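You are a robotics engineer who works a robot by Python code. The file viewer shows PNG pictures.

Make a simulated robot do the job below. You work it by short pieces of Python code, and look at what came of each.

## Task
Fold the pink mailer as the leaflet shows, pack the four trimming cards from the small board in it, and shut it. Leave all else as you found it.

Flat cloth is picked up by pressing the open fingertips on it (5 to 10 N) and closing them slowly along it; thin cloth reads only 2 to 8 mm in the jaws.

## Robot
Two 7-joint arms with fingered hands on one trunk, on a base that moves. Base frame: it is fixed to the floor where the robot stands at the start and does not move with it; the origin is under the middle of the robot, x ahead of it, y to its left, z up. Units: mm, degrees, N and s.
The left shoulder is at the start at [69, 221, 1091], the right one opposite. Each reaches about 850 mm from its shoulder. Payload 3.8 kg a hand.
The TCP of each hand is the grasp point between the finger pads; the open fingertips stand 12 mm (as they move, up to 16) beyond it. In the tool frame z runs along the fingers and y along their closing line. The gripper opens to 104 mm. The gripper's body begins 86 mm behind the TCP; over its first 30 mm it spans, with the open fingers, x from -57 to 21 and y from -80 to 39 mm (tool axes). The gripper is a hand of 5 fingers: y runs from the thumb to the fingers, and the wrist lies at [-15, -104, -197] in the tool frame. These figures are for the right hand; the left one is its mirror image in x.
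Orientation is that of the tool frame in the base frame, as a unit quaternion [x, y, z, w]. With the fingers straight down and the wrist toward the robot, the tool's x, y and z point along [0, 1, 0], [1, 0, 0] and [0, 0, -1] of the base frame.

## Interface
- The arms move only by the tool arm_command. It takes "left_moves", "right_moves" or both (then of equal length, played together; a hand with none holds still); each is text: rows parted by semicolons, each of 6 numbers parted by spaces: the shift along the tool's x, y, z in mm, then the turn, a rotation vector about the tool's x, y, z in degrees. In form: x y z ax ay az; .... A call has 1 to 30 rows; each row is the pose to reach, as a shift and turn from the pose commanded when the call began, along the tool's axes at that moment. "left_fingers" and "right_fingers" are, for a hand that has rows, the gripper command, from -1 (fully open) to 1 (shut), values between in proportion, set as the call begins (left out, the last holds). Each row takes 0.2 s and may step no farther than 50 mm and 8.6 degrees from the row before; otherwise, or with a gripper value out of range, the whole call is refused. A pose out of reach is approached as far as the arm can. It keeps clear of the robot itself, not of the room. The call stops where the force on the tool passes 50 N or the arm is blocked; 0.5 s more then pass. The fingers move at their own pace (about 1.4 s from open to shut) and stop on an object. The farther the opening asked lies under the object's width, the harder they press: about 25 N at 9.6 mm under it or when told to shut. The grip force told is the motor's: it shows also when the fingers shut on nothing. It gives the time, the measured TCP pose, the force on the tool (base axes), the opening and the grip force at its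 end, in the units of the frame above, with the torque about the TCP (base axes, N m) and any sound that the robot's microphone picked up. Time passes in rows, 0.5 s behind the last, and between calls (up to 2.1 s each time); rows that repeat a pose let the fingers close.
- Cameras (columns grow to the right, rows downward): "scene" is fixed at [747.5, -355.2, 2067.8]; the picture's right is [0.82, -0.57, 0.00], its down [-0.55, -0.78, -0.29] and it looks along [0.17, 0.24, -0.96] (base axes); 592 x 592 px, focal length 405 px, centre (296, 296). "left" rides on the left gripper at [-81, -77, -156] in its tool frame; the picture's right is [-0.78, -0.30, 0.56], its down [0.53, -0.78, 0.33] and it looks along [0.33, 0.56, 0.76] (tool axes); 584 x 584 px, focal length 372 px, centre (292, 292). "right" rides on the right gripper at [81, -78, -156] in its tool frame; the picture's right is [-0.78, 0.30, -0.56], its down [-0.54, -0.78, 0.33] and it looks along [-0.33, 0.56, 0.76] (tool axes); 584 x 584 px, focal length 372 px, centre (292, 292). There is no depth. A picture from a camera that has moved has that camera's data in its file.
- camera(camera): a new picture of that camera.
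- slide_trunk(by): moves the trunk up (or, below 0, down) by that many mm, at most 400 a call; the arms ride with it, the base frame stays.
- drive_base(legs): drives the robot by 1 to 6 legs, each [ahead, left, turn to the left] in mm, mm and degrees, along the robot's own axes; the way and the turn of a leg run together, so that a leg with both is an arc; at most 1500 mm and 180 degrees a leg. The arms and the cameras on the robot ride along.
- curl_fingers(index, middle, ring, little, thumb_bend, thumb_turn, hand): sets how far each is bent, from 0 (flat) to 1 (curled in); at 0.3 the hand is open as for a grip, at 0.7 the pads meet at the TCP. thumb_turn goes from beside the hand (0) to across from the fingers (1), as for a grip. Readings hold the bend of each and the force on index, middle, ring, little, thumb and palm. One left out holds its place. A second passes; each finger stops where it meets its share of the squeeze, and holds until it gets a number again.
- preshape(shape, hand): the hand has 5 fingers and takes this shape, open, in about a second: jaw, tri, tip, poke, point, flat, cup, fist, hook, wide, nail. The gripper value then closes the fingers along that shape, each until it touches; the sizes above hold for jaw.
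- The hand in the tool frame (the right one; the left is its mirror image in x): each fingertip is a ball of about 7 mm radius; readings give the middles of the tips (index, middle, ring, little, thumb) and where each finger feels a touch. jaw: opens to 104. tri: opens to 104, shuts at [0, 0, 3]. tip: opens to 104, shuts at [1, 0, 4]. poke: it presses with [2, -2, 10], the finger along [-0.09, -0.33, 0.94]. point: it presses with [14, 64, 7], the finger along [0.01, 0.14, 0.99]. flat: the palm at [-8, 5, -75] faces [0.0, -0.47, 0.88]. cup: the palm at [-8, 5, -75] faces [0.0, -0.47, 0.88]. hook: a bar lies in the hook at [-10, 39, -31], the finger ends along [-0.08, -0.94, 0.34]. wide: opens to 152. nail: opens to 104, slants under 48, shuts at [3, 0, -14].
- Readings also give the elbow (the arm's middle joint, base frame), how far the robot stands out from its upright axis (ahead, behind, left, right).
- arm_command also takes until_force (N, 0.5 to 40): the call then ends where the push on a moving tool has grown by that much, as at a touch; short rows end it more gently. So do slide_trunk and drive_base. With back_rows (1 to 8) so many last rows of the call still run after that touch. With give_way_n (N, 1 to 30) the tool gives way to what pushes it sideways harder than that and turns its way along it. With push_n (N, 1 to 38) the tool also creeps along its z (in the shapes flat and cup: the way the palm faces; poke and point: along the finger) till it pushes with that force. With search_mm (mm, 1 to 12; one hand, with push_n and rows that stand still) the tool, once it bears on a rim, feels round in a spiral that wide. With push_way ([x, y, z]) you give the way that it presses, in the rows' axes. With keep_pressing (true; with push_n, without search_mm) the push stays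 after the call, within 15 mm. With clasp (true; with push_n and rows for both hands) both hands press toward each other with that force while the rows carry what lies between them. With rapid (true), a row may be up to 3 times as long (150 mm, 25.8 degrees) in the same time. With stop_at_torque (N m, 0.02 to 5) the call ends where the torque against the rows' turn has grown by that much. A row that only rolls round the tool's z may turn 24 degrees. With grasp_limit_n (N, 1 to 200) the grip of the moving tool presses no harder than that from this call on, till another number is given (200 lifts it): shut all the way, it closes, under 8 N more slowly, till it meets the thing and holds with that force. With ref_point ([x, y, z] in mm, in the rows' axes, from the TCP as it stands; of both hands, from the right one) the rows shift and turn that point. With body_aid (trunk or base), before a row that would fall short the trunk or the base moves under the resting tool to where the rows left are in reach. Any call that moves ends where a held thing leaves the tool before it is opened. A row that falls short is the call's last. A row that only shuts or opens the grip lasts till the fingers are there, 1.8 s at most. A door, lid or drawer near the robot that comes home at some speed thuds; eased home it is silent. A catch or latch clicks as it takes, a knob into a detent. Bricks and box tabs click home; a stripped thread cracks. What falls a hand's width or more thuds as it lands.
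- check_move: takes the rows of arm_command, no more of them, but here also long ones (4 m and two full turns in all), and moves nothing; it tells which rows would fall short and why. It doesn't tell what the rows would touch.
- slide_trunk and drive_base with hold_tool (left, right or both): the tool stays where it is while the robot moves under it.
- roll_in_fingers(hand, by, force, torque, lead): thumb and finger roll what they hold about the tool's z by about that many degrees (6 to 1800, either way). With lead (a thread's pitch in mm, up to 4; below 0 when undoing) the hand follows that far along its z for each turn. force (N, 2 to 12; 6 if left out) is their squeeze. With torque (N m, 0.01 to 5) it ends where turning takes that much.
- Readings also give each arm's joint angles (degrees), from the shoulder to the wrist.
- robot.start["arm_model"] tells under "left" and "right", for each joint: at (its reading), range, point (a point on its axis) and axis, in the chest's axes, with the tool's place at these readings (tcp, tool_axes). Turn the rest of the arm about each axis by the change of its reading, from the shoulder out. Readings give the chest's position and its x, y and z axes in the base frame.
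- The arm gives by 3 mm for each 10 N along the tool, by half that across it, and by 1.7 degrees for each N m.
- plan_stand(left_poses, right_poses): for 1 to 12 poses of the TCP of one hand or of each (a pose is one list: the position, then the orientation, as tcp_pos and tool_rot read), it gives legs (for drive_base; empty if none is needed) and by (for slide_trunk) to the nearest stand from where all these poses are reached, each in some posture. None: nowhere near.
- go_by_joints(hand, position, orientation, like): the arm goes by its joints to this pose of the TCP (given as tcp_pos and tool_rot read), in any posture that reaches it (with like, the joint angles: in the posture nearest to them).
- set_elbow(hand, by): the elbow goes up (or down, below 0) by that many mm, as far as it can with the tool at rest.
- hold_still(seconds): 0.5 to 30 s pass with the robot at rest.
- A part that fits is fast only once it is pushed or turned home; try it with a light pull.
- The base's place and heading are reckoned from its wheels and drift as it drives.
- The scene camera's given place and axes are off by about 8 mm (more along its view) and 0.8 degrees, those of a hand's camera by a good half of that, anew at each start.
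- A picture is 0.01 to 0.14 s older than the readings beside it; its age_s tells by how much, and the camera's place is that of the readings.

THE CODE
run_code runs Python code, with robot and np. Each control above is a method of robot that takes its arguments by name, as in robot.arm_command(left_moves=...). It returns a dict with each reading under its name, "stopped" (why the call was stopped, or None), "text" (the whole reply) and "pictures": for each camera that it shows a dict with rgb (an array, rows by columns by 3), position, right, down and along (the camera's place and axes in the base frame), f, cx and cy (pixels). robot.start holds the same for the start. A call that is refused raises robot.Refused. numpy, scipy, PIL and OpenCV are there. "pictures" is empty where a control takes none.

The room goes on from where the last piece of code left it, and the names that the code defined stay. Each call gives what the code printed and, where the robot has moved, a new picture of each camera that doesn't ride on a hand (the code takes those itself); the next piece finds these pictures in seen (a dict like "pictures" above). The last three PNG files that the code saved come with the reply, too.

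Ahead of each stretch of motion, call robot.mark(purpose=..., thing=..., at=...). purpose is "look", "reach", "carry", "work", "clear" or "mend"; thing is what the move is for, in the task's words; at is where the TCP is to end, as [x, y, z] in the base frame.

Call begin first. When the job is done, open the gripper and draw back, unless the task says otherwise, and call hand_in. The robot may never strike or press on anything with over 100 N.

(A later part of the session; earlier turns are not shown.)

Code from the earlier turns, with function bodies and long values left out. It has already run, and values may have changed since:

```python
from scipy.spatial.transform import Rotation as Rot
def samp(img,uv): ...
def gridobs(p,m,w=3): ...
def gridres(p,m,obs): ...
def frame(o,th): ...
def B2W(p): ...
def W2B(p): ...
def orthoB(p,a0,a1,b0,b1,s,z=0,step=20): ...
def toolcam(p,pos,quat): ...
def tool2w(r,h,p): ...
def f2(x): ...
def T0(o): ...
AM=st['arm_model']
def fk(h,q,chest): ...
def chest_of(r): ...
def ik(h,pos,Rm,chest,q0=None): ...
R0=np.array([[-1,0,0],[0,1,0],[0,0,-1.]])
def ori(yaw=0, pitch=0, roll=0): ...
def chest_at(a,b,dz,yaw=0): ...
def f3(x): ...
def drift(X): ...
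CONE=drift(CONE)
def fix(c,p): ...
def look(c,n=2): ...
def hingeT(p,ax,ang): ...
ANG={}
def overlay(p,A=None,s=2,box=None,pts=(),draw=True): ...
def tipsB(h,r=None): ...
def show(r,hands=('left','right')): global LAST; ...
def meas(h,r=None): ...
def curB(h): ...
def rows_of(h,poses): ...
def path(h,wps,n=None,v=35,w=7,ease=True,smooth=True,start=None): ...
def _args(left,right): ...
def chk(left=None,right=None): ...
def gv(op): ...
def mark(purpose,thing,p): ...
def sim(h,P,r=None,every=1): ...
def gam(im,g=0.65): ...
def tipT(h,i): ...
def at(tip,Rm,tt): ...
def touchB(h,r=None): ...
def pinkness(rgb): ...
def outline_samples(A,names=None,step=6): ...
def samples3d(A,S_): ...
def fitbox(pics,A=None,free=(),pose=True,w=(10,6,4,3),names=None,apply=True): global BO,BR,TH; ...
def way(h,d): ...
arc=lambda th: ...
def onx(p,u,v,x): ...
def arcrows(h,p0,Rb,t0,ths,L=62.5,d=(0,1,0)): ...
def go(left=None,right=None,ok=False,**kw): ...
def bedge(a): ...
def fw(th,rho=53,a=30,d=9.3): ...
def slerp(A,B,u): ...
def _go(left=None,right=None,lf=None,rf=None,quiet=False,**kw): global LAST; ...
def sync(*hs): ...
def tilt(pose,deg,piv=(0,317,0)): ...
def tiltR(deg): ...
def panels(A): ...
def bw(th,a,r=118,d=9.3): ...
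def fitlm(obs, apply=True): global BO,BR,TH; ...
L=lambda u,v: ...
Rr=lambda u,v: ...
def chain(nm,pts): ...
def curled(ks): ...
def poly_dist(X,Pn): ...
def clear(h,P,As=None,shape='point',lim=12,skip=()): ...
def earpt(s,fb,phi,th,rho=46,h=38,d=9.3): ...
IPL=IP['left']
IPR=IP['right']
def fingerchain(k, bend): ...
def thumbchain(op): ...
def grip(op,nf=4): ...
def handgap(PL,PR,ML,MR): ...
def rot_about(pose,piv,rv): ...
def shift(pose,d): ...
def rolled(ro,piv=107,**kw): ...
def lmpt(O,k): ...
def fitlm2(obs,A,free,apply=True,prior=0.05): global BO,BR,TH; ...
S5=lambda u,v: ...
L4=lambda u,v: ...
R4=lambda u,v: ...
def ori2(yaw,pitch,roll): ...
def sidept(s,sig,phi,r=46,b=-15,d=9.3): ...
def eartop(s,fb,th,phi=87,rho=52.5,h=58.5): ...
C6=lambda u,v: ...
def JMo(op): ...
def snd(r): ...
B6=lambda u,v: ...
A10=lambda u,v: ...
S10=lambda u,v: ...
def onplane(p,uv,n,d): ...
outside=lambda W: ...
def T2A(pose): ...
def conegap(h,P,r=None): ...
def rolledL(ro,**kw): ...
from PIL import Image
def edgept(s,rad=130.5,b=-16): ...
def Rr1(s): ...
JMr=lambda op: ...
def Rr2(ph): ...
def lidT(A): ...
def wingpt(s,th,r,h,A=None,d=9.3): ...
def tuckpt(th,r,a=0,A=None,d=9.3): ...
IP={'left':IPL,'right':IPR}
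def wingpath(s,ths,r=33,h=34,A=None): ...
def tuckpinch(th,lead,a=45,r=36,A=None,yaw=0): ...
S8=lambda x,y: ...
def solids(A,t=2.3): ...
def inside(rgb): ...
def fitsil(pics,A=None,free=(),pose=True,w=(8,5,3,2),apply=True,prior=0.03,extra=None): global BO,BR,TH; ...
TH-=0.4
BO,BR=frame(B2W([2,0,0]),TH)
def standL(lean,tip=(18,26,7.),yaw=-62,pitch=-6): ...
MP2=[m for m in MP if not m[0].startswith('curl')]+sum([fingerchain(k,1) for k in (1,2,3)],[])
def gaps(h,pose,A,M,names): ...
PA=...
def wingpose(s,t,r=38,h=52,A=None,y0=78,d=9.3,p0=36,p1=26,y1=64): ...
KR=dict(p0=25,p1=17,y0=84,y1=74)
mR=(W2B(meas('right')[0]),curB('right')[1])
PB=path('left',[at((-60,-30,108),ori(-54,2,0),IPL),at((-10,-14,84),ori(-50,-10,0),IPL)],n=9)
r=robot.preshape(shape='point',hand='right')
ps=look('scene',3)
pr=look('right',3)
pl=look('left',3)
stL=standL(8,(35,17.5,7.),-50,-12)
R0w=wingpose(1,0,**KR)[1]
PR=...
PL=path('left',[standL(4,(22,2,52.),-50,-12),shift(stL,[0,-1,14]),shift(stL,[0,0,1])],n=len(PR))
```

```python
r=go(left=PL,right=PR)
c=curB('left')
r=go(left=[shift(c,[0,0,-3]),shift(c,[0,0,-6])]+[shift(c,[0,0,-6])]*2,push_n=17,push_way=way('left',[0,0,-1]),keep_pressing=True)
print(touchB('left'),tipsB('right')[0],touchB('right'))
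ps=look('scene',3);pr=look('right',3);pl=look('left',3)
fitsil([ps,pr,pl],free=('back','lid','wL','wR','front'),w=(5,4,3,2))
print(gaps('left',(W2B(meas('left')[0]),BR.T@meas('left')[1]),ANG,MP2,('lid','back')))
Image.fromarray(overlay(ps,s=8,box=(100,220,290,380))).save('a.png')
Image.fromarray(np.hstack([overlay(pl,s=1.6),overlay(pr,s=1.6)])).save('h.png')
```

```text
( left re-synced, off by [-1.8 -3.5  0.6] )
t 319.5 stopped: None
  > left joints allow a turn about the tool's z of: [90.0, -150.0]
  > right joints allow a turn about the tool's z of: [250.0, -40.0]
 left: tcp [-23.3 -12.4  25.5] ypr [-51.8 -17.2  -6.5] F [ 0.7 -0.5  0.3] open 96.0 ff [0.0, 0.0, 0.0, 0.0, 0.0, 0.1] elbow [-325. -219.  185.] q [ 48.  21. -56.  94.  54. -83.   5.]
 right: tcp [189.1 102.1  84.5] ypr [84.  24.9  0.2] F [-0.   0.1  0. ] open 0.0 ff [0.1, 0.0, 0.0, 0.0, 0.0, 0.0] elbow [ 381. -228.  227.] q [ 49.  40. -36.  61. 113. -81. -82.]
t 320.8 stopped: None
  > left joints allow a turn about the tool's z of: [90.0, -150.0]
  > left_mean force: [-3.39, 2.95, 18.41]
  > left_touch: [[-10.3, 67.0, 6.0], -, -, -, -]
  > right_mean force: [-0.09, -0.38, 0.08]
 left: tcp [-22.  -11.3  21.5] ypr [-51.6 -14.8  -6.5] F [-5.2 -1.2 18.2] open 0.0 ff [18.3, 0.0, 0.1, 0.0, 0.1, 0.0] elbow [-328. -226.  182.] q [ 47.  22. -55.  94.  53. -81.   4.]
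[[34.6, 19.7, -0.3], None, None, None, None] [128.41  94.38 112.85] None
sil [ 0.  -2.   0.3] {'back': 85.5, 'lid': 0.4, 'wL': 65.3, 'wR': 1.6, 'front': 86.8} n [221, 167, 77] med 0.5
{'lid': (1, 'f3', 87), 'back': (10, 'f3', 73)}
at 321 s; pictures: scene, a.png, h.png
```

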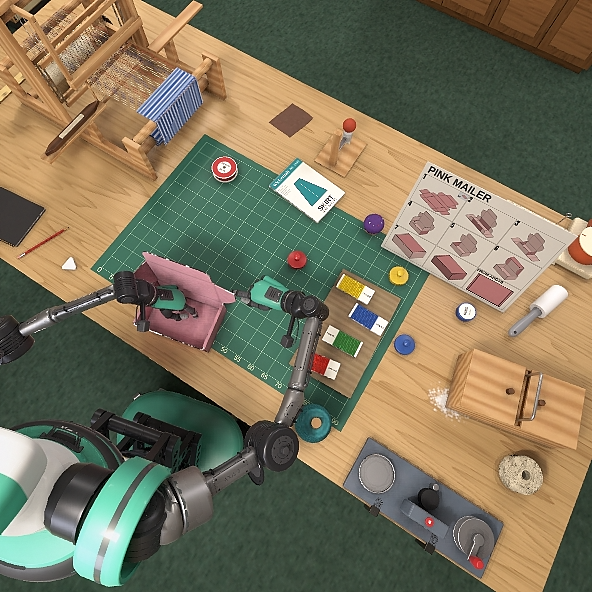

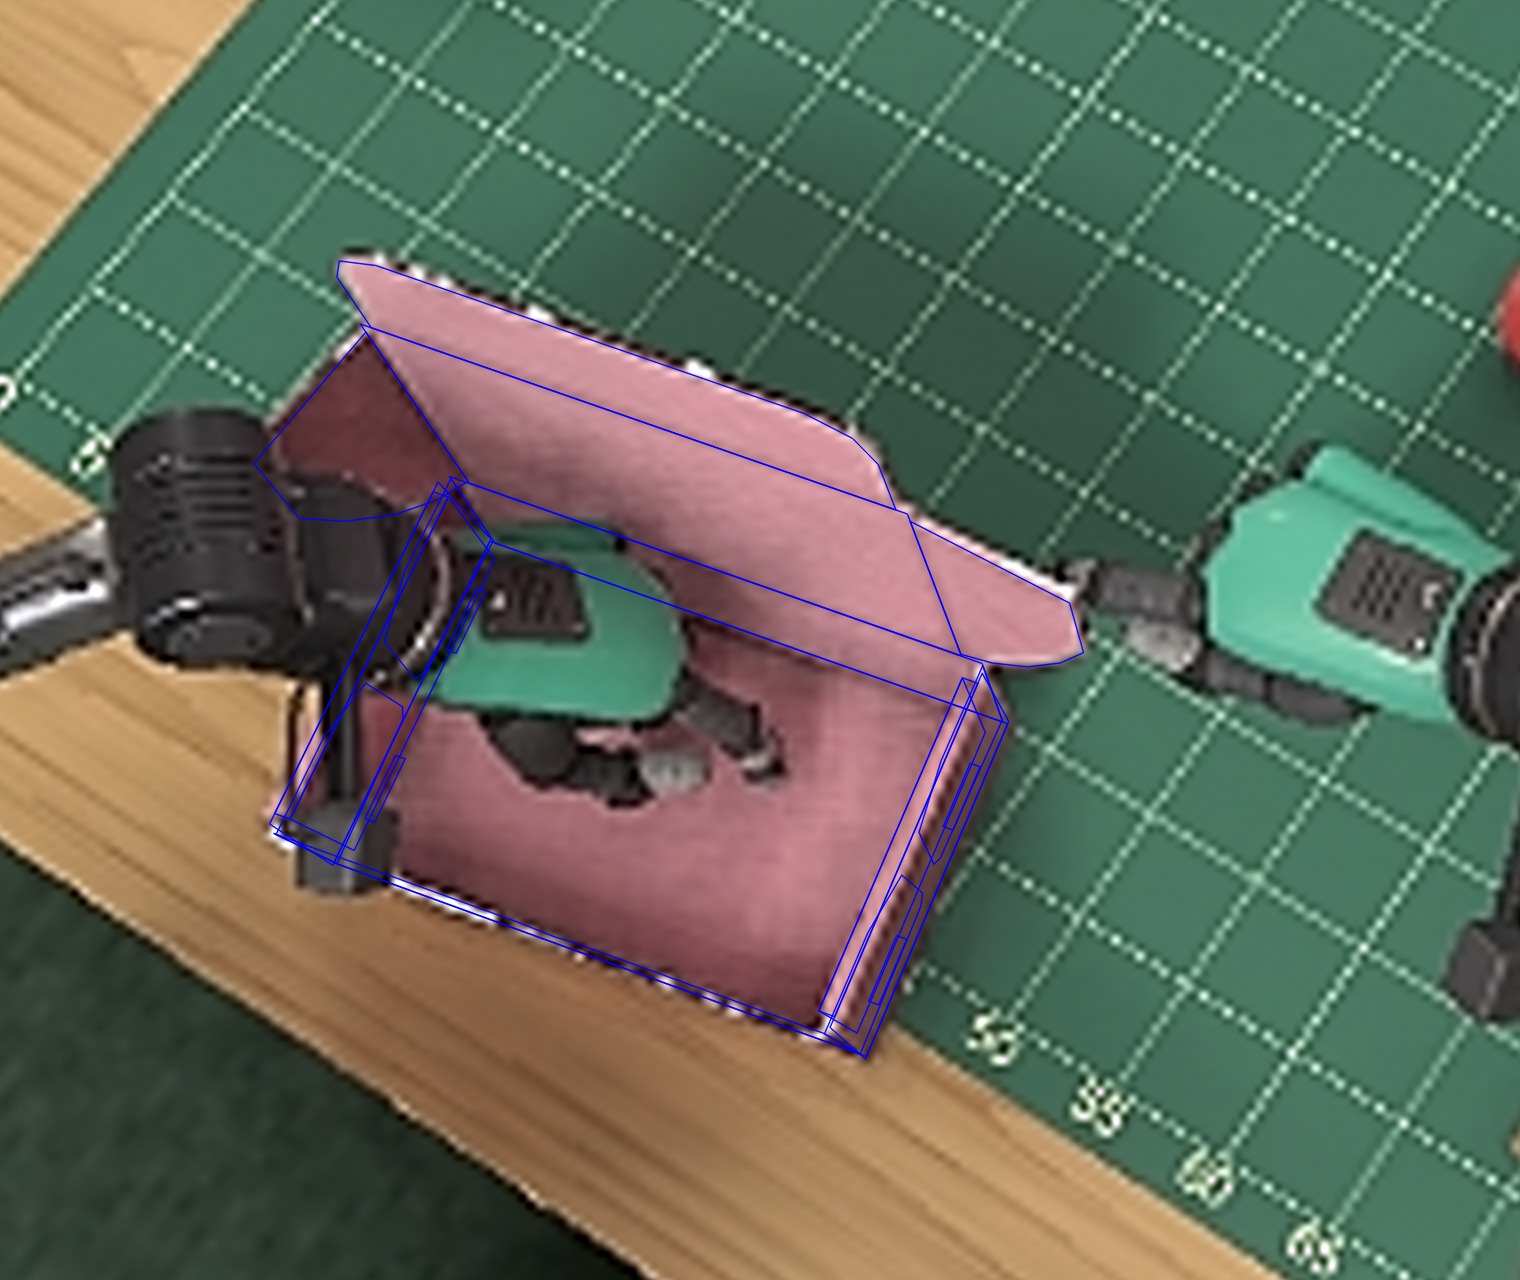

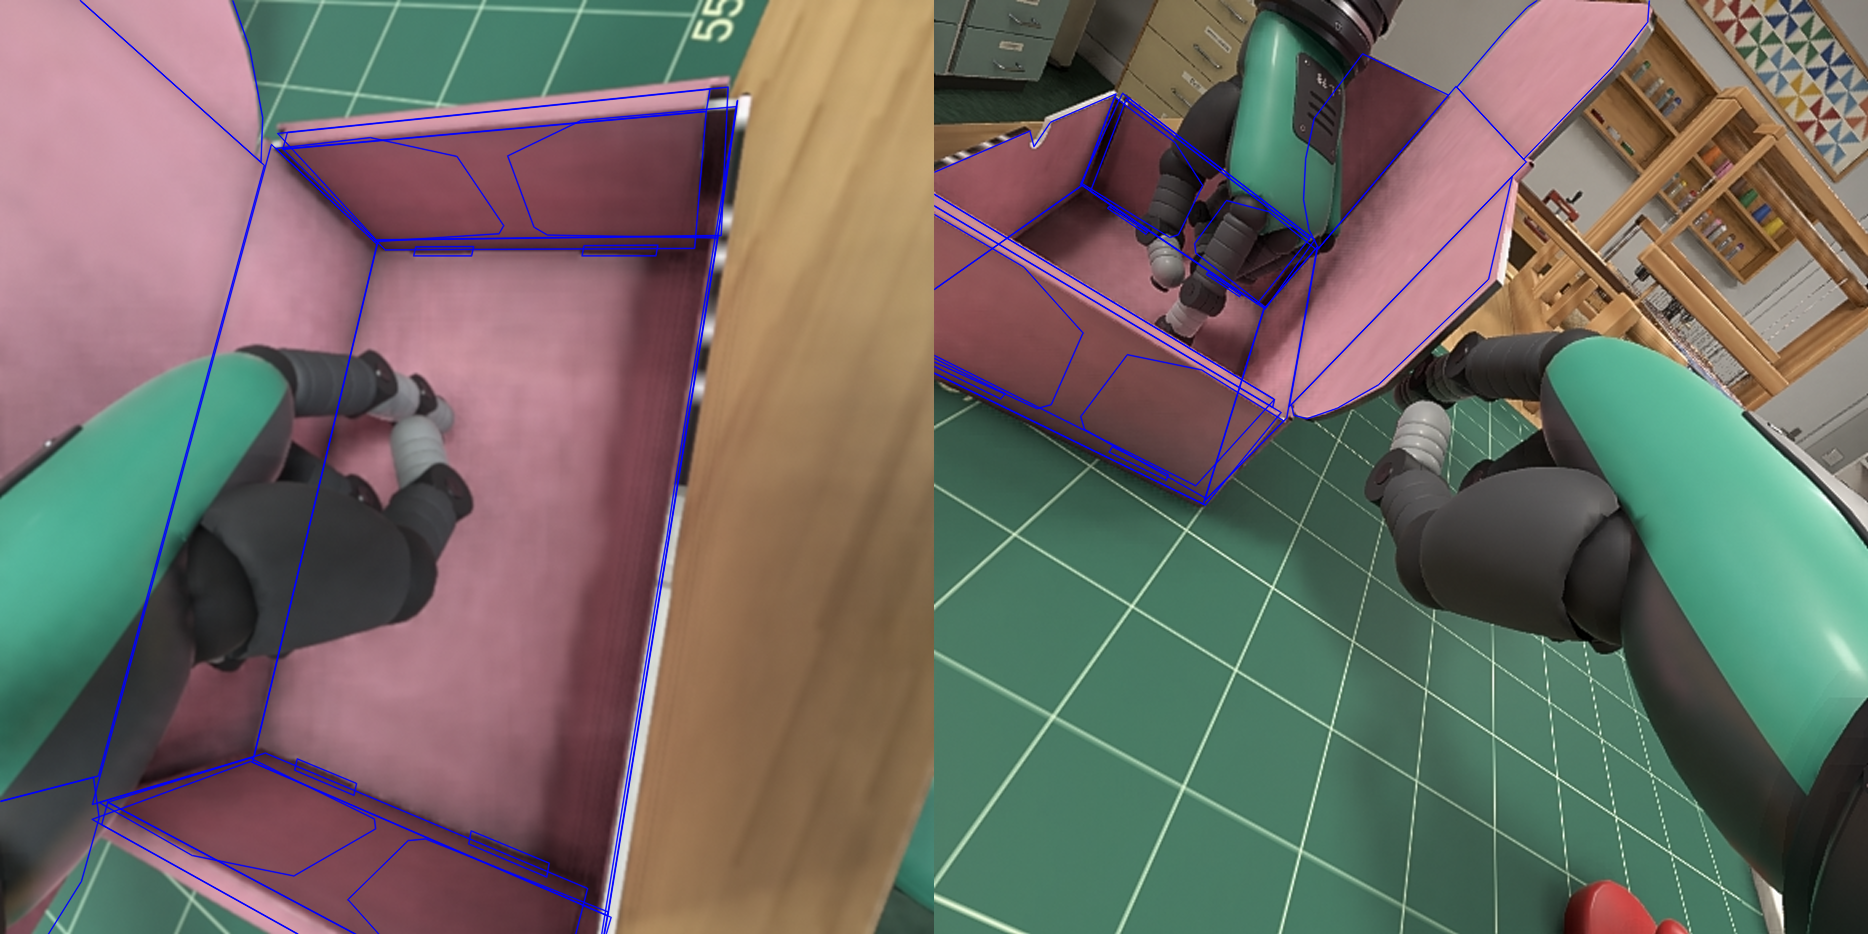

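```python
ANG['wL']=58
Aw=dict(ANG,lid=2.5)
W=[wingpose(1,t,A=Aw,**KR) for t in (2,25,48,70,90,110,130)]
clear('right',W,[dict(Aw,wR=t) for t in (2,25,48,70,90,110,130)],'point2',lim=12);handgap([curB('left')]*2,W[-2:],MP2,MP2)
P=path('right',W[:4],v=9,w=4);chk(right=P);conegap('right',P)
mark('work','right lid wing of the pink mailer',W[-1][0])
r=go(right=P,until_force=7);show(r);print(snd(r),touchB('left'),touchB('right'),tipsB('right')[0])
ps=look('scene',3);pr=look('right',3);pl=look('left',3)
fitsil([ps,pr,pl],dict(ANG,wR=64),free=('back','lid','wR'),w=(8,6,4,3,2))
Image.fromarray(overlay(ps,s=8,box=(100,220,290,380))).save('a.png')
Image.fromarray(np.hstack([overlay(pl,s=1.6),overlay(pr,s=1.6)])).save('h.png')
```

```text
1 [194.  90.  88.] low th 100 ['wR:idx -2']
2 [195.  72.  90.] low th 102 ['wR:idxT 0']
3 [189.  56.  92.] low th 104 ['wR:idxT -0']
4 [179.  44.  93.] low th 106 ['wR:idxT -1']
5 [168.  36.  95.] low th 107 ['wR:idxT -1']
6 [154.  34.  96.] low th 109 ['wR:idxT -1']
7 [142.  36.  97.] low th 110 ['wR:idxT -1']
hands: ['palm-idxT 64', 'palm-idxT 53']
check: every row is in reach
right fingertips at the last pose, as now bent (base frame): [[771.0, 8.0, 997.0], [826.0, -62.0, 1027.0], [841.0, -59.0, 1031.0], [853.0, -57.0, 1035.0], [783.0, -31.0, 1011.0]]
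cone gap [42, 39, 37, 36, 36, 37, 38, 40, 43]
t 323.9 stopped: None
  > right joints allow a turn about the tool's z of: [210.0, -120.0]
  > left_touch: [[-11.7, 70.4, 5.1], -, -, -, -]
  > right_touch: [[19.9, 69.2, 5.2], -, -, -, -]
 right: tcp [178.9  40.9  93.1] ypr [78.2 20.1  0.1] F [ 2.3  1.1 -0.3] open 0.0 ff [2.9, 0.0, 0.0, 0.1, 0.1, 0.1] elbow [ 429. -293.  233.] q [ 37.  55. -34.  90. 113. -67. -68.]
t 323.9 stopped: None
  > right joints allow a turn about the tool's z of: [210.0, -120.0]
  > left_touch: [[-11.7, 70.4, 5.1], -, -, -, -]
  > right_touch: [[19.9, 69.2, 5.2], -, -, -, -]
 left: tcp [-22.2  -8.5  21.8] ypr [-52.2 -15.1  -6.6] F [-5.3 -2.7 16. ] open 0.0 ff [16.3, 0.0, 0.0, 0.0, 0.0, 0.1] elbow [-330. -222.  182.] q [ 47.  22. -55.  94.  53. -81.   4.]
 right: tcp [178.9  40.9  93.1] ypr [78.2 20.1  0.1] F [ 2.3  1.1 -0.3] open 0.0 ff [2.9, 0.0, 0.0, 0.1, 0.1, 0.1] elbow [ 429. -293.  233.] q [ 37.  55. -34.  90. 113. -67. -68.]
[] [[38.2, 23.0, -0.2], None, None, None, None] [[109.4, 35.0, 112.1], None, None, None, None] [116.21  39.11 115.06]
sil [ 2.2 -2.  -1.1] {'back': 84.9, 'lid': 10.5, 'wR': 62.2} n [200, 90, 153] med 0.58
at 324 s; pictures: scene, a.png, h.png
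```

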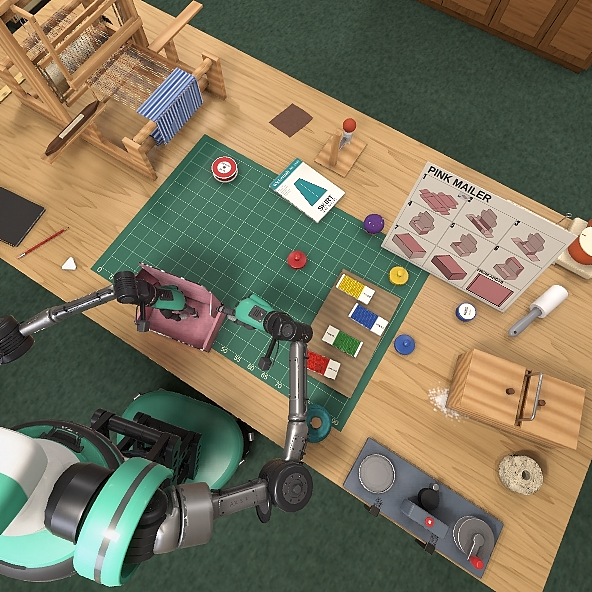

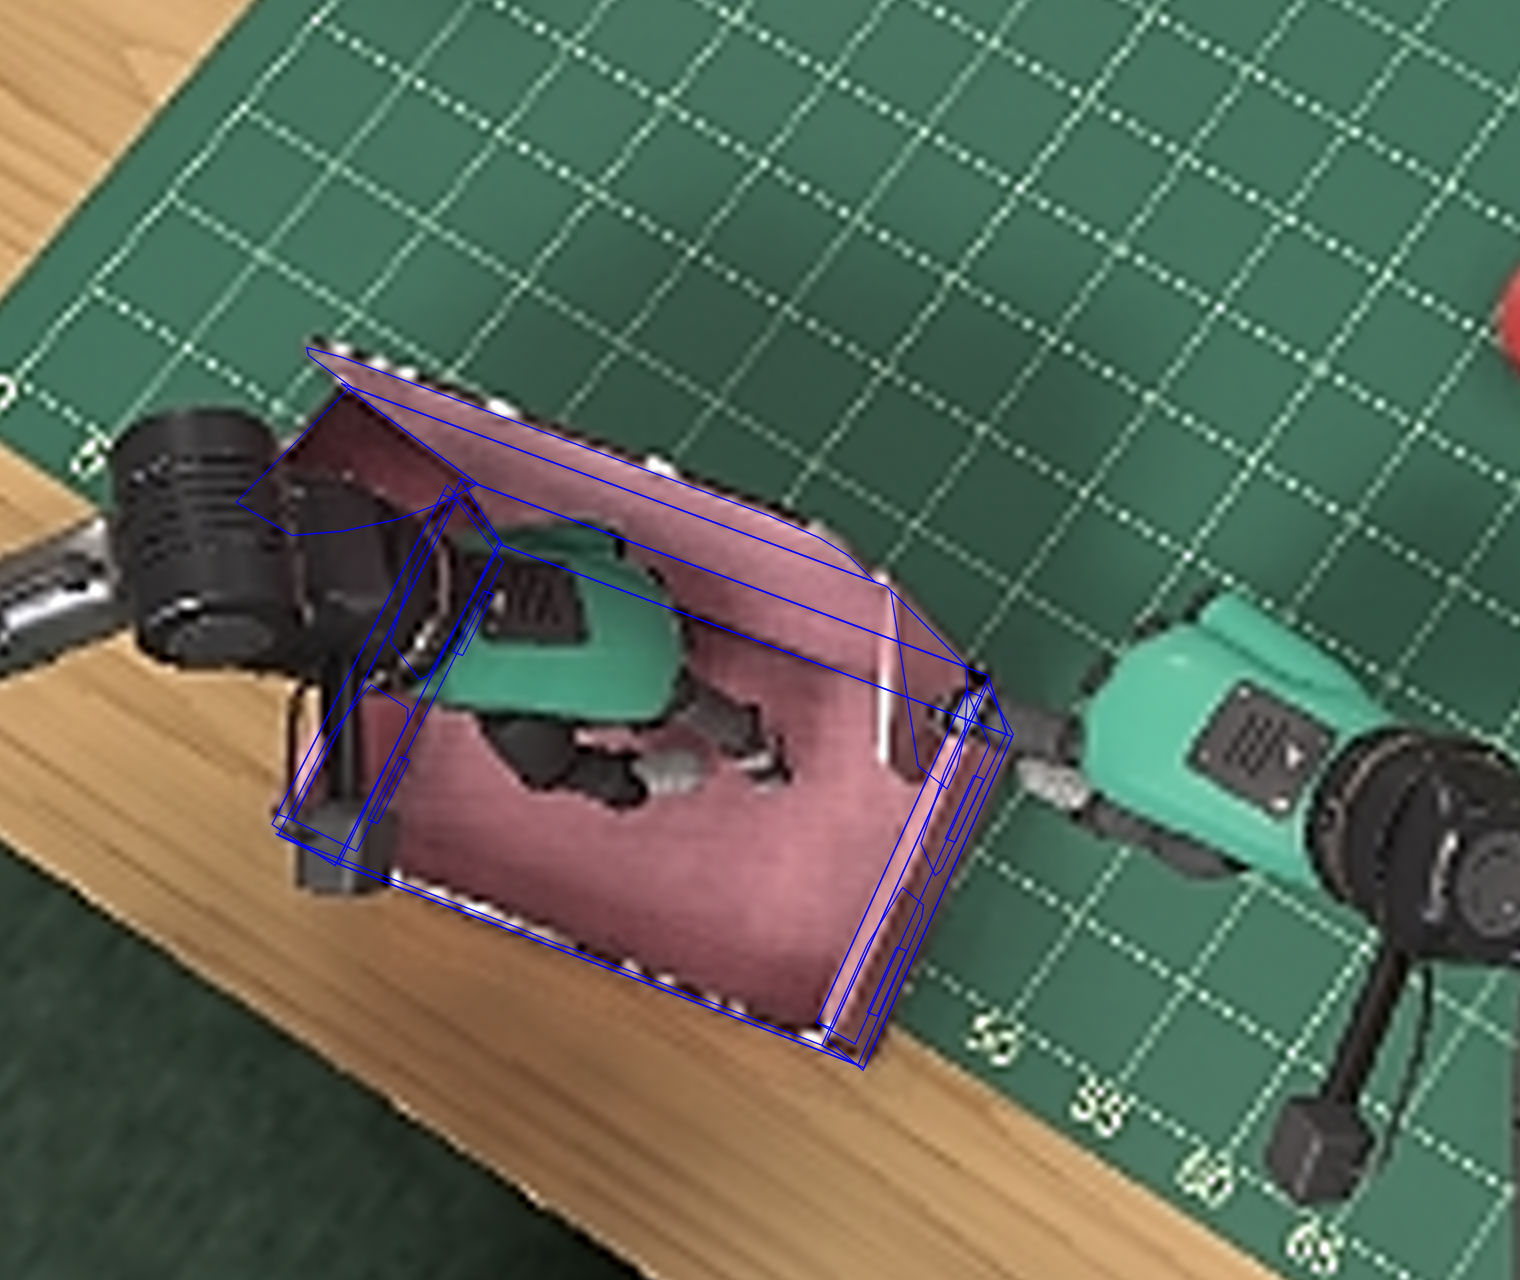

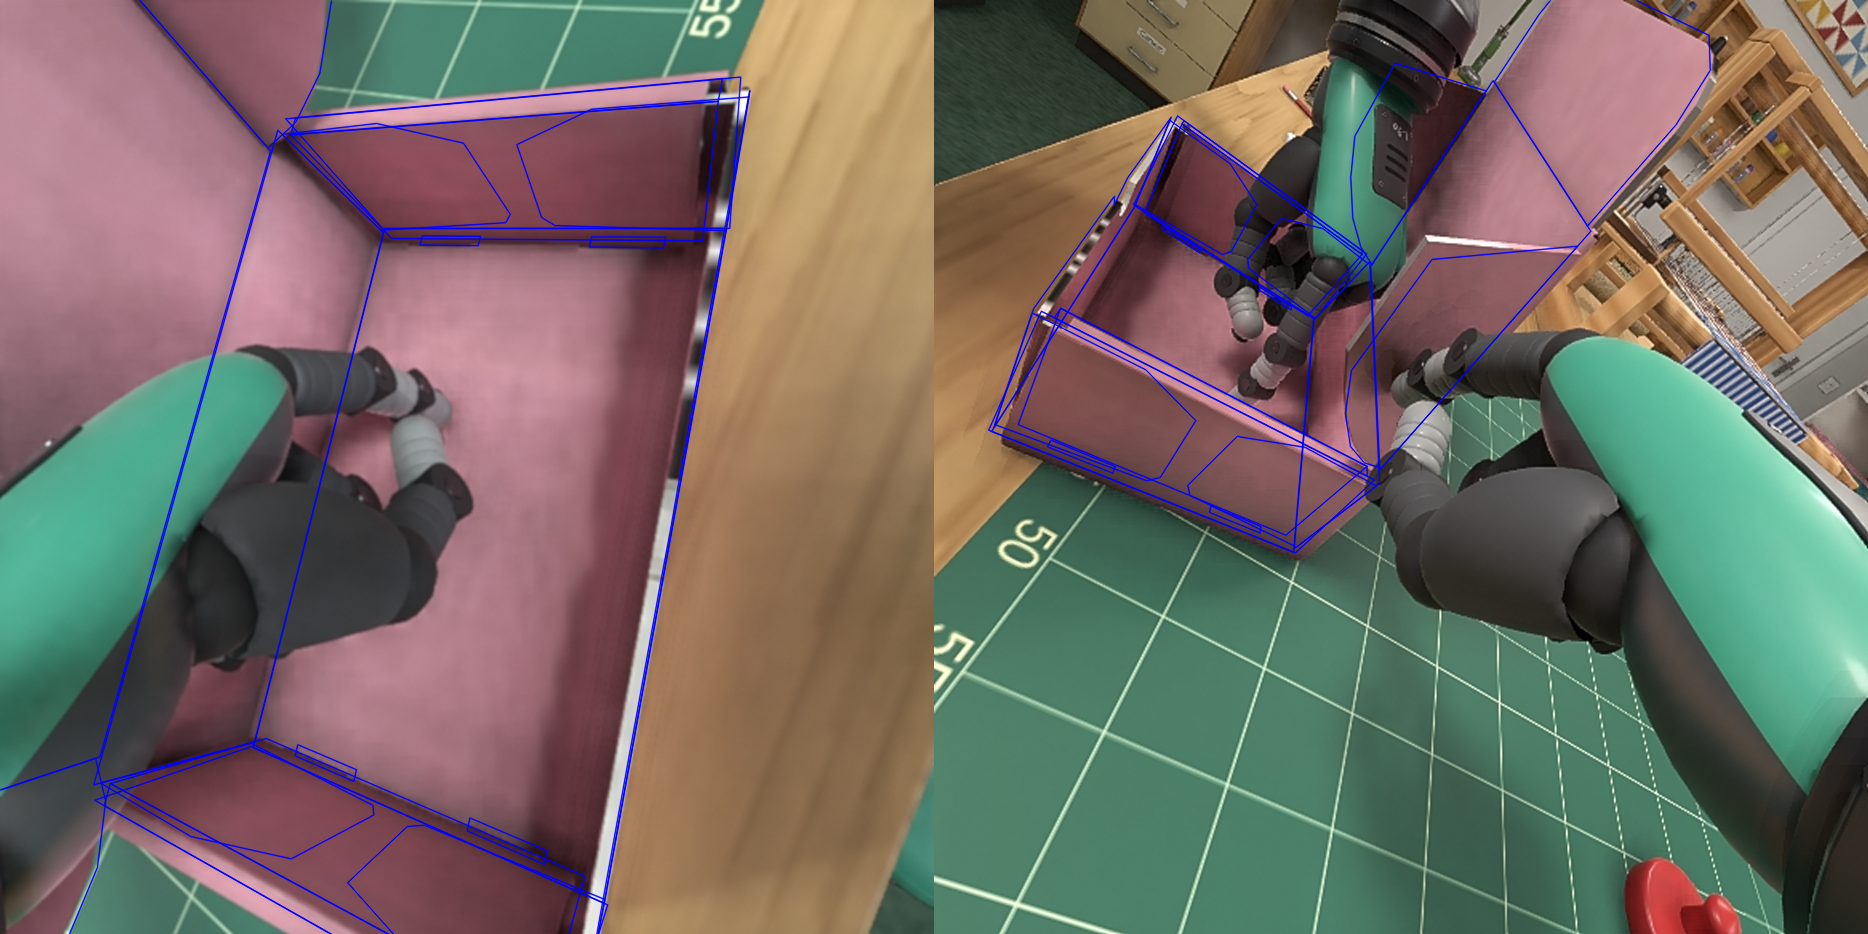

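```python
BO,BR=frame(B2W([-2.2,2,0]),TH+1.1);TH+=1.1
ANG.update(back=86,lid=4,wR=73)
W=[wingpose(1,t,A=dict(ANG,lid=l),**KR) for t,l in ((92,4),(112,2.5),(130,1))]
P=path('right',W,v=9,w=4);chk(right=P)
r=go(right=P,until_force=7);show(r);print(snd(r),touchB('left'),touchB('right'),tipsB('right')[0])
ps=look('scene',3);pr=look('right',3);pl=look('left',3)
fitsil([ps,pr,pl],dict(ANG,wR=128,lid=1),free=('back','lid','wR','tuck'),pose=False,w=(8,6,4,3,2))
Image.fromarray(overlay(ps,s=8,box=(100,220,290,380))).save('a.png')
Image.fromarray(np.hstack([overlay(pl,s=1.6),overlay(pr,s=1.6)])).save('h.png')
```

```text
check: every row is in reach
right fingertips at the last pose, as now bent (base frame): [[744.0, 39.0, 998.0], [796.0, -33.0, 1033.0], [811.0, -32.0, 1037.0], [823.0, -30.0, 1041.0], [756.0, 0.0, 1014.0]]
t 326.2 stopped: None
  > right joints allow a turn about the tool's z of: [190.0, -140.0]
  > left_touch: [[-10.1, 68.6, 5.1], -, -, -, -]
  > right_touch: [[12.4, 70.7, 5.5], -, -, -, -]
 right: tcp [139.1  34.9  98. ] ypr [74.  16.7  0.2] F [ 0.5 -0.8 -0.9] open 0.0 ff [1.3, 0.0, 0.0, 0.1, 0.1, 0.0] elbow [ 430. -294.  233.] q [ 37.  55. -38.  98. 104. -60. -55.]
t 326.2 stopped: None
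  > right joints allow a turn about the tool's z of: [190.0, -140.0]
  > left_touch: [[-10.1, 68.6, 5.1], -, -, -, -]
  > right_touch: [[12.4, 70.7, 5.5], -, -, -, -]
 left: tcp [-21.8  -9.9  22.6] ypr [-52.2 -15.1  -6.6] F [-4.6 -2.9 14.6] open 95.8 ff [15.1, 0.1, 0.0, 0.2, 0.0, 0.1] elbow [-330. -223.  182.] q [ 47.  22. -55.  94.  53. -81.   4.]
 right: tcp [139.1  34.9  98. ] ypr [74.  16.7  0.2] F [ 0.5 -0.8 -0.9] open 0.0 ff [1.3, 0.0, 0.0, 0.1, 0.1, 0.0] elbow [ 430. -294.  233.] q [ 37.  55. -38.  98. 104. -60. -55.]
[] [[36.2, 21.7, 0.9], None, None, None, None] [[69.1, 42.0, 113.1], None, None, None, None] [ 75.32  38.04 116.31]
sil [0. 0. 0.] {'back': 93.6, 'lid': -11.2, 'wR': 110.9, 'tuck': 12.9} n [203, 101, 94] med 1.06
at 326 s; pictures: scene, a.png, h.png
```

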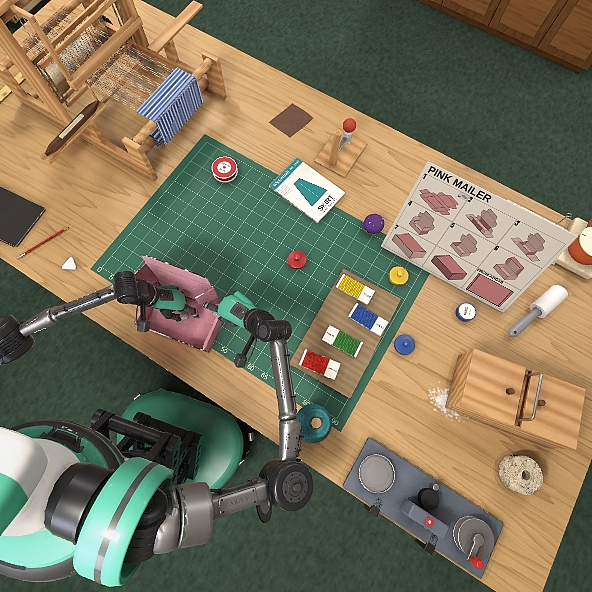

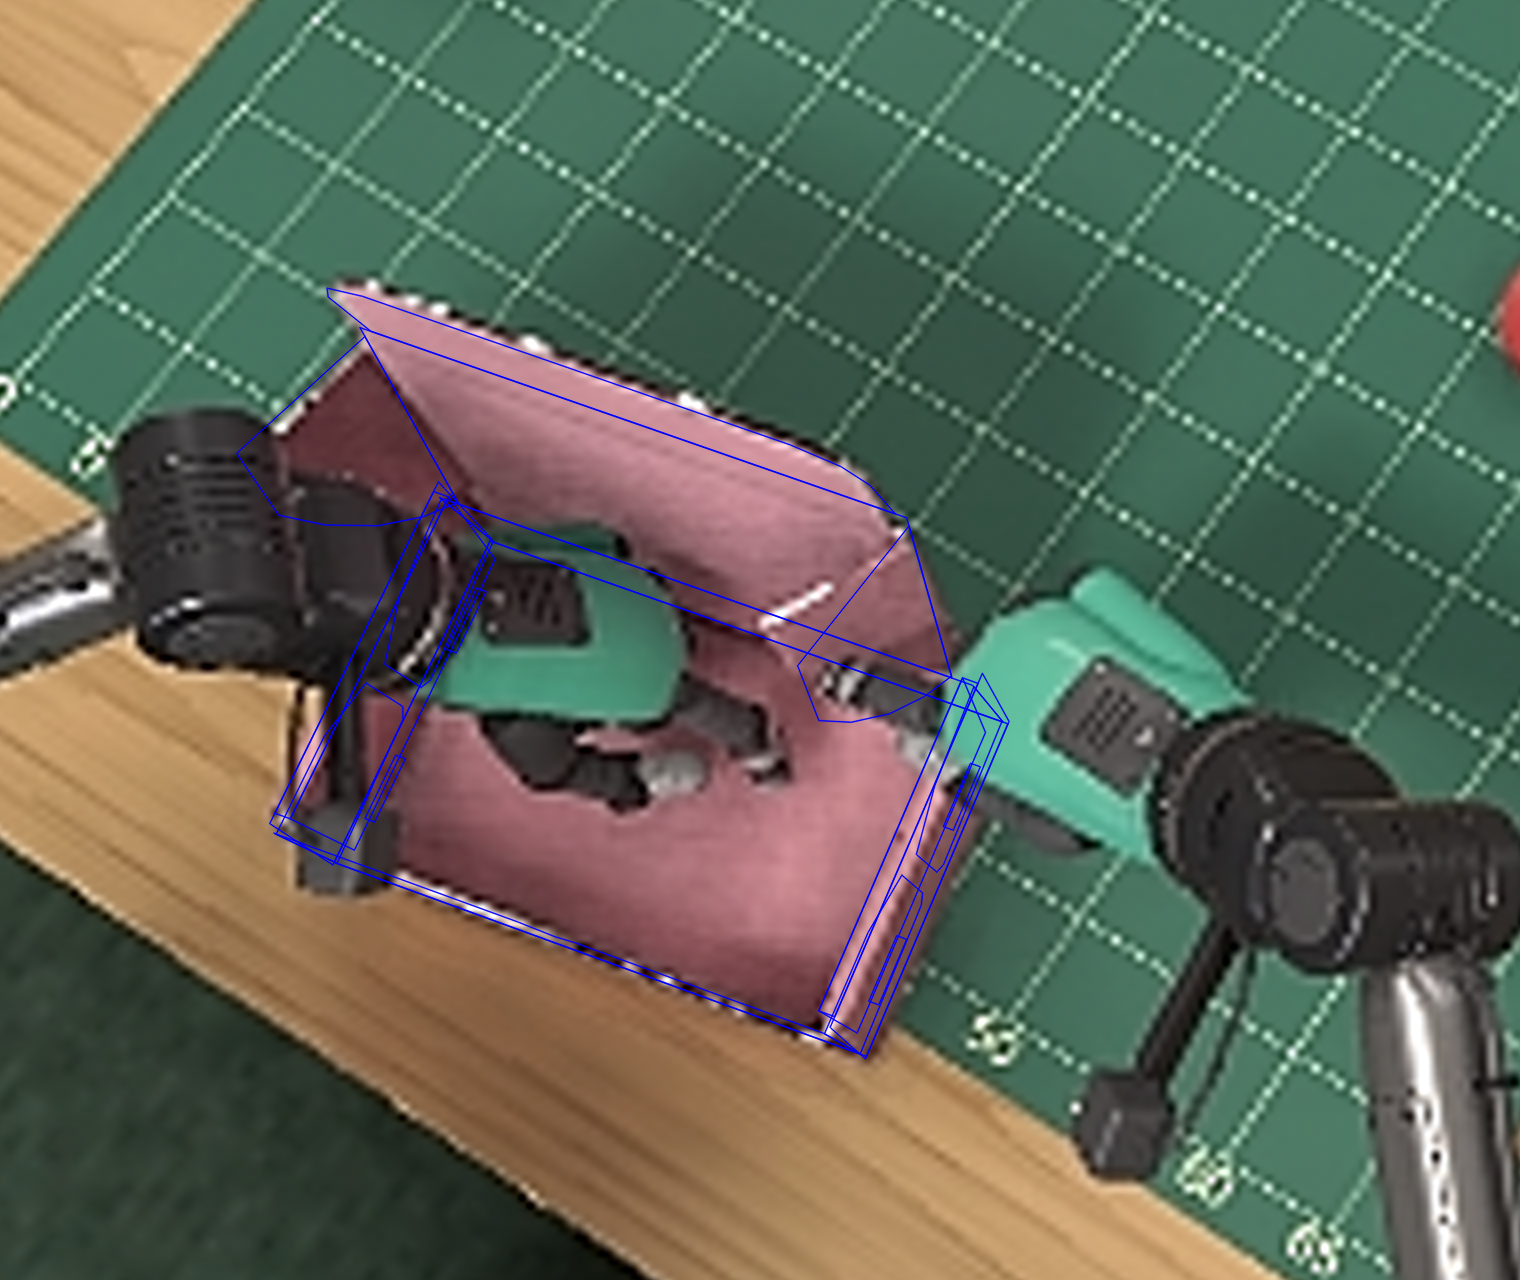

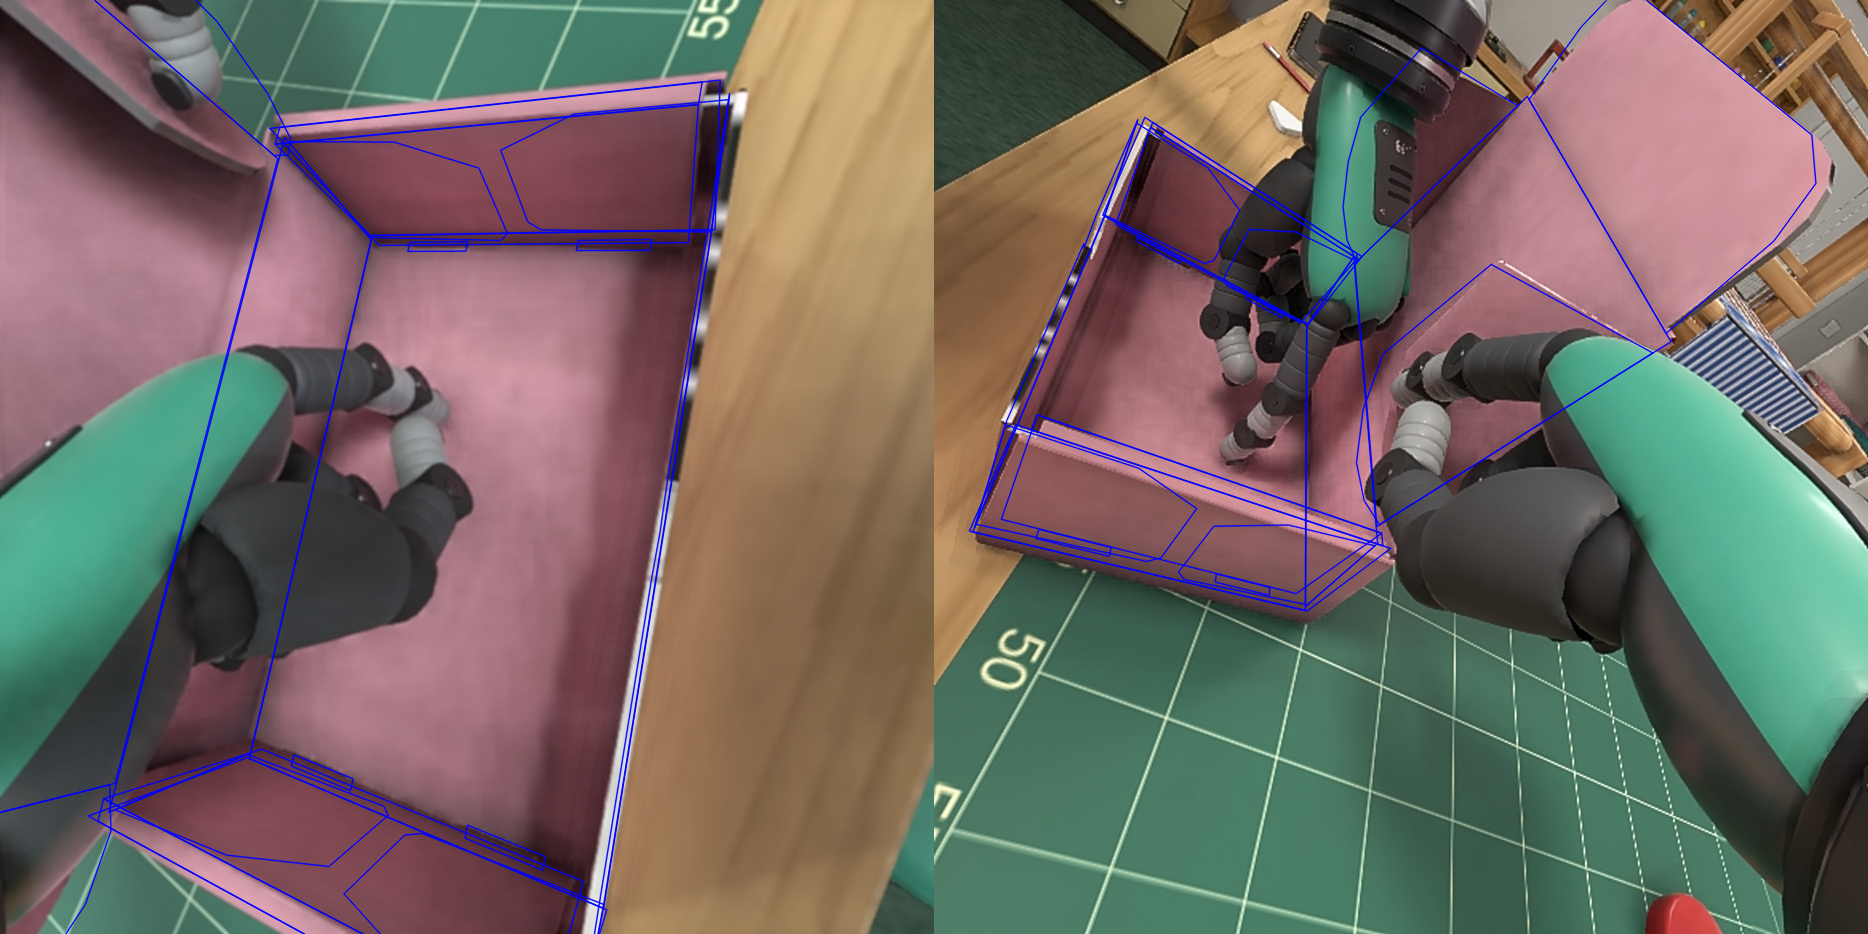

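```python
ANG.update(back=87,lid=1.5,tuck=0,wR=133)
At=dict(ANG,wR=62,wL=58,back=86,lid=0)
def tuckpinch(th,lead,a=45,r=38,A=None,tilt=30,y=6):
    A=A or At;tau=A['back']+A['lid']-90
    Rm=Rot.from_euler('x',tau+th+lead,degrees=True).as_matrix()@Rot.from_euler('y',tilt,degrees=True).as_matrix()@R0
    return at(tuckpt(th,r,a,A,d=1.15),Rm,np.array([0,y,3.]))
TT=[(0,8),(10,28),(30,28),(52,12),(74,-6),(95,-22)]
mLp=(W2B(meas('left')[0]),BR.T@meas('left')[1])
for t in (60,80,95): print(t,gaps('left',mLp,dict(At,tuck=t),MP2,('tuck',)))
for a in (35,55):
  for tilt in (20,32,44):
    W=[tuckpinch(t,l,a,tilt=tilt) for t,l in TT]
    print('a',a,'tilt',tilt,W[0][1][:,2].round(2));handgap([mLp]*len(W),W,MP2,grip(8))
    print([gaps('right',w,dict(At,tuck=t),grip(8),('wR','lid','tR')) for w,(t,l) in list(zip(W,TT))[3:]])
W=[tuckpinch(t,l,45,tilt=32) for t,l in TT];sim('right',W);conegap('right',W)
```

```text
60 {'tuck': (-1, 'palm', 218)}
80 {'tuck': (-13, 'palm', 199)}
95 {'tuck': (-18, 'palm', 186)}
a 35 tilt 20 [-0.34  0.07 -0.94]
hands: ['palm-thT 82', 'camT-camT 72', 'camT-camT 27', 'camT-camT 27', 'camT-th 27', 'camT-th 32']
[{'wR': (37, 'f3T', 220), 'lid': (24, 'f2T', 218), 'tR': (135, 'palm', 222)}, {'wR': (33, 'f3T', 208), 'lid': (22, 'f2T', 206), 'tR': (115, 'palm', 197)}, {'wR': (27, 'f3T', 195), 'lid': (21, 'f2T', 193), 'tR': (91, 'palm', 171)}]
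a 35 tilt 32 [-0.53  0.06 -0.85]
hands: ['palm-thT 82', 'palm-th 77', 'camT-camT 47', 'camT-camT 46', 'camT-th 45', 'palm-th 46']
[{'wR': (31, 'f3T', 216), 'lid': (20, 'f2T', 215), 'tR': (124, 'palm', 208)}, {'wR': (27, 'f3T', 204), 'lid': (17, 'f2T', 204), 'tR': (105, 'palm', 186)}, {'wR': (23, 'f3T', 192), 'lid': (16, 'f2T', 191), 'tR': (81, 'palm', 161)}]
a 35 tilt 44 [-0.69  0.05 -0.72]
hands: ['palm-thT 82', 'palm-thT 77', 'palm-thT 70', 'palm-thT 61', 'palm-thT 53', 'palm-thT 48']
[{'wR': (28, 'f3T', 211), 'lid': (14, 'f3T', 211), 'tR': (115, 'palm', 193)}, {'wR': (23, 'f3T', 201), 'lid': (10, 'f3T', 201), 'tR': (98, 'palm', 172)}, {'wR': (20, 'f3', 196), 'lid': (9, 'f3T', 189), 'tR': (77, 'palm', 151)}]
a 55 tilt 20 [-0.34  0.07 -0.94]
hands: ['palm-thT 97', 'camT-camT 77', 'camT-camT 35', 'camT-camT 35', 'camT-camT 41', 'camT-th 49']
[{'wR': (32, 'f2T', 218), 'lid': (24, 'f2T', 218), 'tR': (137, 'palm', 222)}, {'wR': (25, 'f3T', 208), 'lid': (22, 'f2T', 206), 'tR': (118, 'palm', 199)}, {'wR': (15, 'f3T', 195), 'lid': (21, 'f2T', 193), 'tR': (93, 'palm', 171)}]
a 55 tilt 32 [-0.53  0.06 -0.85]
hands: ['palm-thT 97', 'palm-thT 92', 'camT-camT 61', 'camT-camT 60', 'camT-th 64', 'palm-th 62']
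[{'wR': (26, 'f3T', 216), 'lid': (20, 'f2T', 215), 'tR': (130, 'palm', 210)}, {'wR': (18, 'f3T', 204), 'lid': (17, 'f2T', 204), 'tR': (112, 'palm', 189)}, {'wR': (9, 'f3T', 192), 'lid': (16, 'f2T', 191), 'tR': (89, 'palm', 161)}]
a 55 tilt 44 [-0.69  0.05 -0.72]
hands: ['palm-thT 97', 'palm-thT 92', 'palm-thT 86', 'palm-thT 78', 'palm-thT 70', 'palm-thT 63']
[{'wR': (20, 'f3T', 211), 'lid': (14, 'f3T', 211), 'tR': (125, 'palm', 195)}, {'wR': (13, 'f3T', 201), 'lid': (10, 'f3T', 201), 'tR': (108, 'palm', 177)}, {'wR': (5, 'f3T', 189), 'lid': (9, 'f3T', 189), 'tR': (88, 'palm', 154)}]
1 [ 47.  78. 231.] 0.0 [ 43.  33. -27. 115.  46. -78.  55.] elbow [ 346. -236.  194.] d 386
2 [ 47.  71. 228.] 0.0 [ 21.  36. -24. 128.  20. -49.  52.] elbow [ 363. -317.  148.] d 326
3 [ 47.  59. 223.] 0.0 [  4.  29. -19. 129.   1. -24.  46.] elbow [ 335. -385.  111.] d 323
4 [ 47.  48. 214.] 0.0 [ -2.  26. -17. 128.  -4. -14.  43.] elbow [ 320. -414.  102.] d 327
5 [ 47.  40. 201.] 0.0 [ -6.  23. -16. 126.  -7.  -6.  41.] elbow [ 307. -434.   96.] d 335
6 [ 47.  38. 187.] 0.0 [ -9.  19. -15. 122. -10.   4.  38.] elbow [ 291. -447.   91.] d 354
cone gap [65, 106, 166, 186, 197, 202]
at 326 s; pictures: none, as the robot has not moved
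```

```python
tipL=tipsB('left')[0]
mL2=rot_about(mLp,tipL,[10,0,0]);print(gaps('left',mL2,At,MP2,('front','iL','tL','base')));sim('left',[mL2])
TT=[(0,8,0),(10,28,0),(30,28,-1),(52,12,-4),(75,-5,-7),(98,-22,-8)]
for t,l,ld in TT[3:]: print(t,gaps('left',mL2,dict(At,tuck=t,lid=ld),MP2,('tuck',)))
for a,tilt in ((50,15),(50,22),(58,18)):
    W=[tuckpinch(t,l,a,tilt=tilt,A=dict(At,lid=ld)) for t,l,ld in TT]
    print('a',a,'tilt',tilt);handgap([mL2]*len(W),W,MP2,grip(8))
    print([gaps('right',w,dict(At,tuck=t,lid=ld),grip(8),('wR',)) for w,(t,l,ld) in list(zip(W,TT))[3:]])
    sim('right',W)
print(AM['right']['range'])
```

```text
{'front': (20, 'th', 69), 'iL': (51, 'f3', 67), 'tL': (51, 'f3', 67), 'base': (1, 'idxT', 9)}
1 [-22. -12.  18.] 0.0 [ 44.  26. -57. 103.  44. -76.   7.] elbow [-348. -239.  173.] d 433
52 {'tuck': (52, 'palm', 199)}
75 {'tuck': (41, 'palm', 188)}
98 {'tuck': (30, 'palm', 170)}
a 50 tilt 15
hands: ['palm-thT 112', 'palmT-camT 85', 'camT-camT 24', 'camT-camT 9', 'camT-camT -7', 'camT-camT -16']
[{'wR': (36, 'f2T', 219)}, {'wR': (29, 'f3T', 211)}, {'wR': (19, 'f3T', 197)}]
1 [ 51.  78. 232.] 0.0 [ 53.  30. -36. 113.  38. -92.  53.] elbow [ 329. -203.  221.] d 393
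2 [ 51.  71. 228.] 0.0 [ 35.  40. -39. 130.   6. -68.  61.] elbow [ 371. -272.  182.] d 316
3 [ 51.  62. 223.] 0.0 [ 21.  42. -41. 132. -27. -51.  73.] elbow [ 379. -325.  157.] d 307
4 [ 51.  58. 215.] 0.0 [ 17.  41. -41. 131. -35. -48.  77.] elbow [ 378. -337.  151.] d 311
5 [ 51.  57. 204.] 0.0 [ 14.  40. -41. 129. -44. -44.  82.] elbow [ 375. -350.  144.] d 320
6 [ 51.  55. 189.] 0.0 [ 10.  39. -41. 126. -60. -41.  93.] elbow [ 370. -364.  136.] d 337
a 50 tilt 22
hands: ['palm-thT 112', 'camT-camT 97', 'camT-camT 36', 'camT-camT 23', 'camT-camT 10', 'camT-camT 3']
[{'wR': (32, 'f3T', 220)}, {'wR': (25, 'f3T', 209)}, {'wR': (16, 'f3T', 195)}]
1 [ 51.  78. 232.] 0.0 [ 49.  32. -32. 114.  41. -86.  54.] elbow [ 339. -217.  210.] d 389
2 [ 51.  71. 228.] 0.0 [ 28.  39. -32. 130.  11. -60.  58.] elbow [ 371. -294.  167.] d 317
3 [ 51.  62. 223.] 0.0 [ 10.  35. -28. 131. -19. -38.  62.] elbow [ 356. -360.  128.] d 311
4 [ 51.  58. 215.] 0.0 [  6.  32. -27. 131. -25. -33.  64.] elbow [ 346. -378.  118.] d 315
5 [ 51.  57. 203.] 0.0 [  1.  29. -25. 129. -33. -26.  65.] elbow [ 330. -398.  107.] d 324
6 [ 51.  55. 189.] 0.0 [ -6.  19. -20. 125. -43. -13.  65.] elbow [ 287. -432.   89.] d 341
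a 58 tilt 18
hands: ['palm-thT 118', 'camT-camT 94', 'camT-camT 32', 'camT-camT 19', 'camT-camT 5', 'camT-camT -2']
[{'wR': (32, 'f2T', 218)}, {'wR': (25, 'f3T', 210)}, {'wR': (14, 'f3T', 196)}]
1 [ 59.  78. 232.] 0.0 [ 51.  32. -34. 114.  40. -89.  53.] elbow [ 340. -212.  217.] d 390
2 [ 59.  71. 228.] 0.0 [ 31.  41. -35. 131.   9. -63.  60.] elbow [ 377. -287.  177.] d 314
3 [ 59.  62. 223.] 0.0 [ 14.  39. -32. 132. -23. -44.  68.] elbow [ 373. -348.  143.] d 306
4 [ 59.  58. 215.] 0.0 [ 10.  38. -32. 132. -31. -39.  71.] elbow [ 367. -364.  134.] d 310
5 [ 59.  57. 203.] 0.0 [  5.  35. -30. 130. -40. -34.  75.] elbow [ 356. -382.  124.] d 320
6 [ 59.  55. 189.] 0.0 [ -1.  29. -27. 126. -58. -25.  84.] elbow [ 330. -410.  106.] d 337
[[-66.0, 170.0], [-23.0, 147.0], [-147.0, 147.0], [2.0, 144.0], [-164.0, 164.0], [-115.0, 115.0], [-172.0, 172.0]]
at 326 s; pictures: none, as the robot has not moved
```

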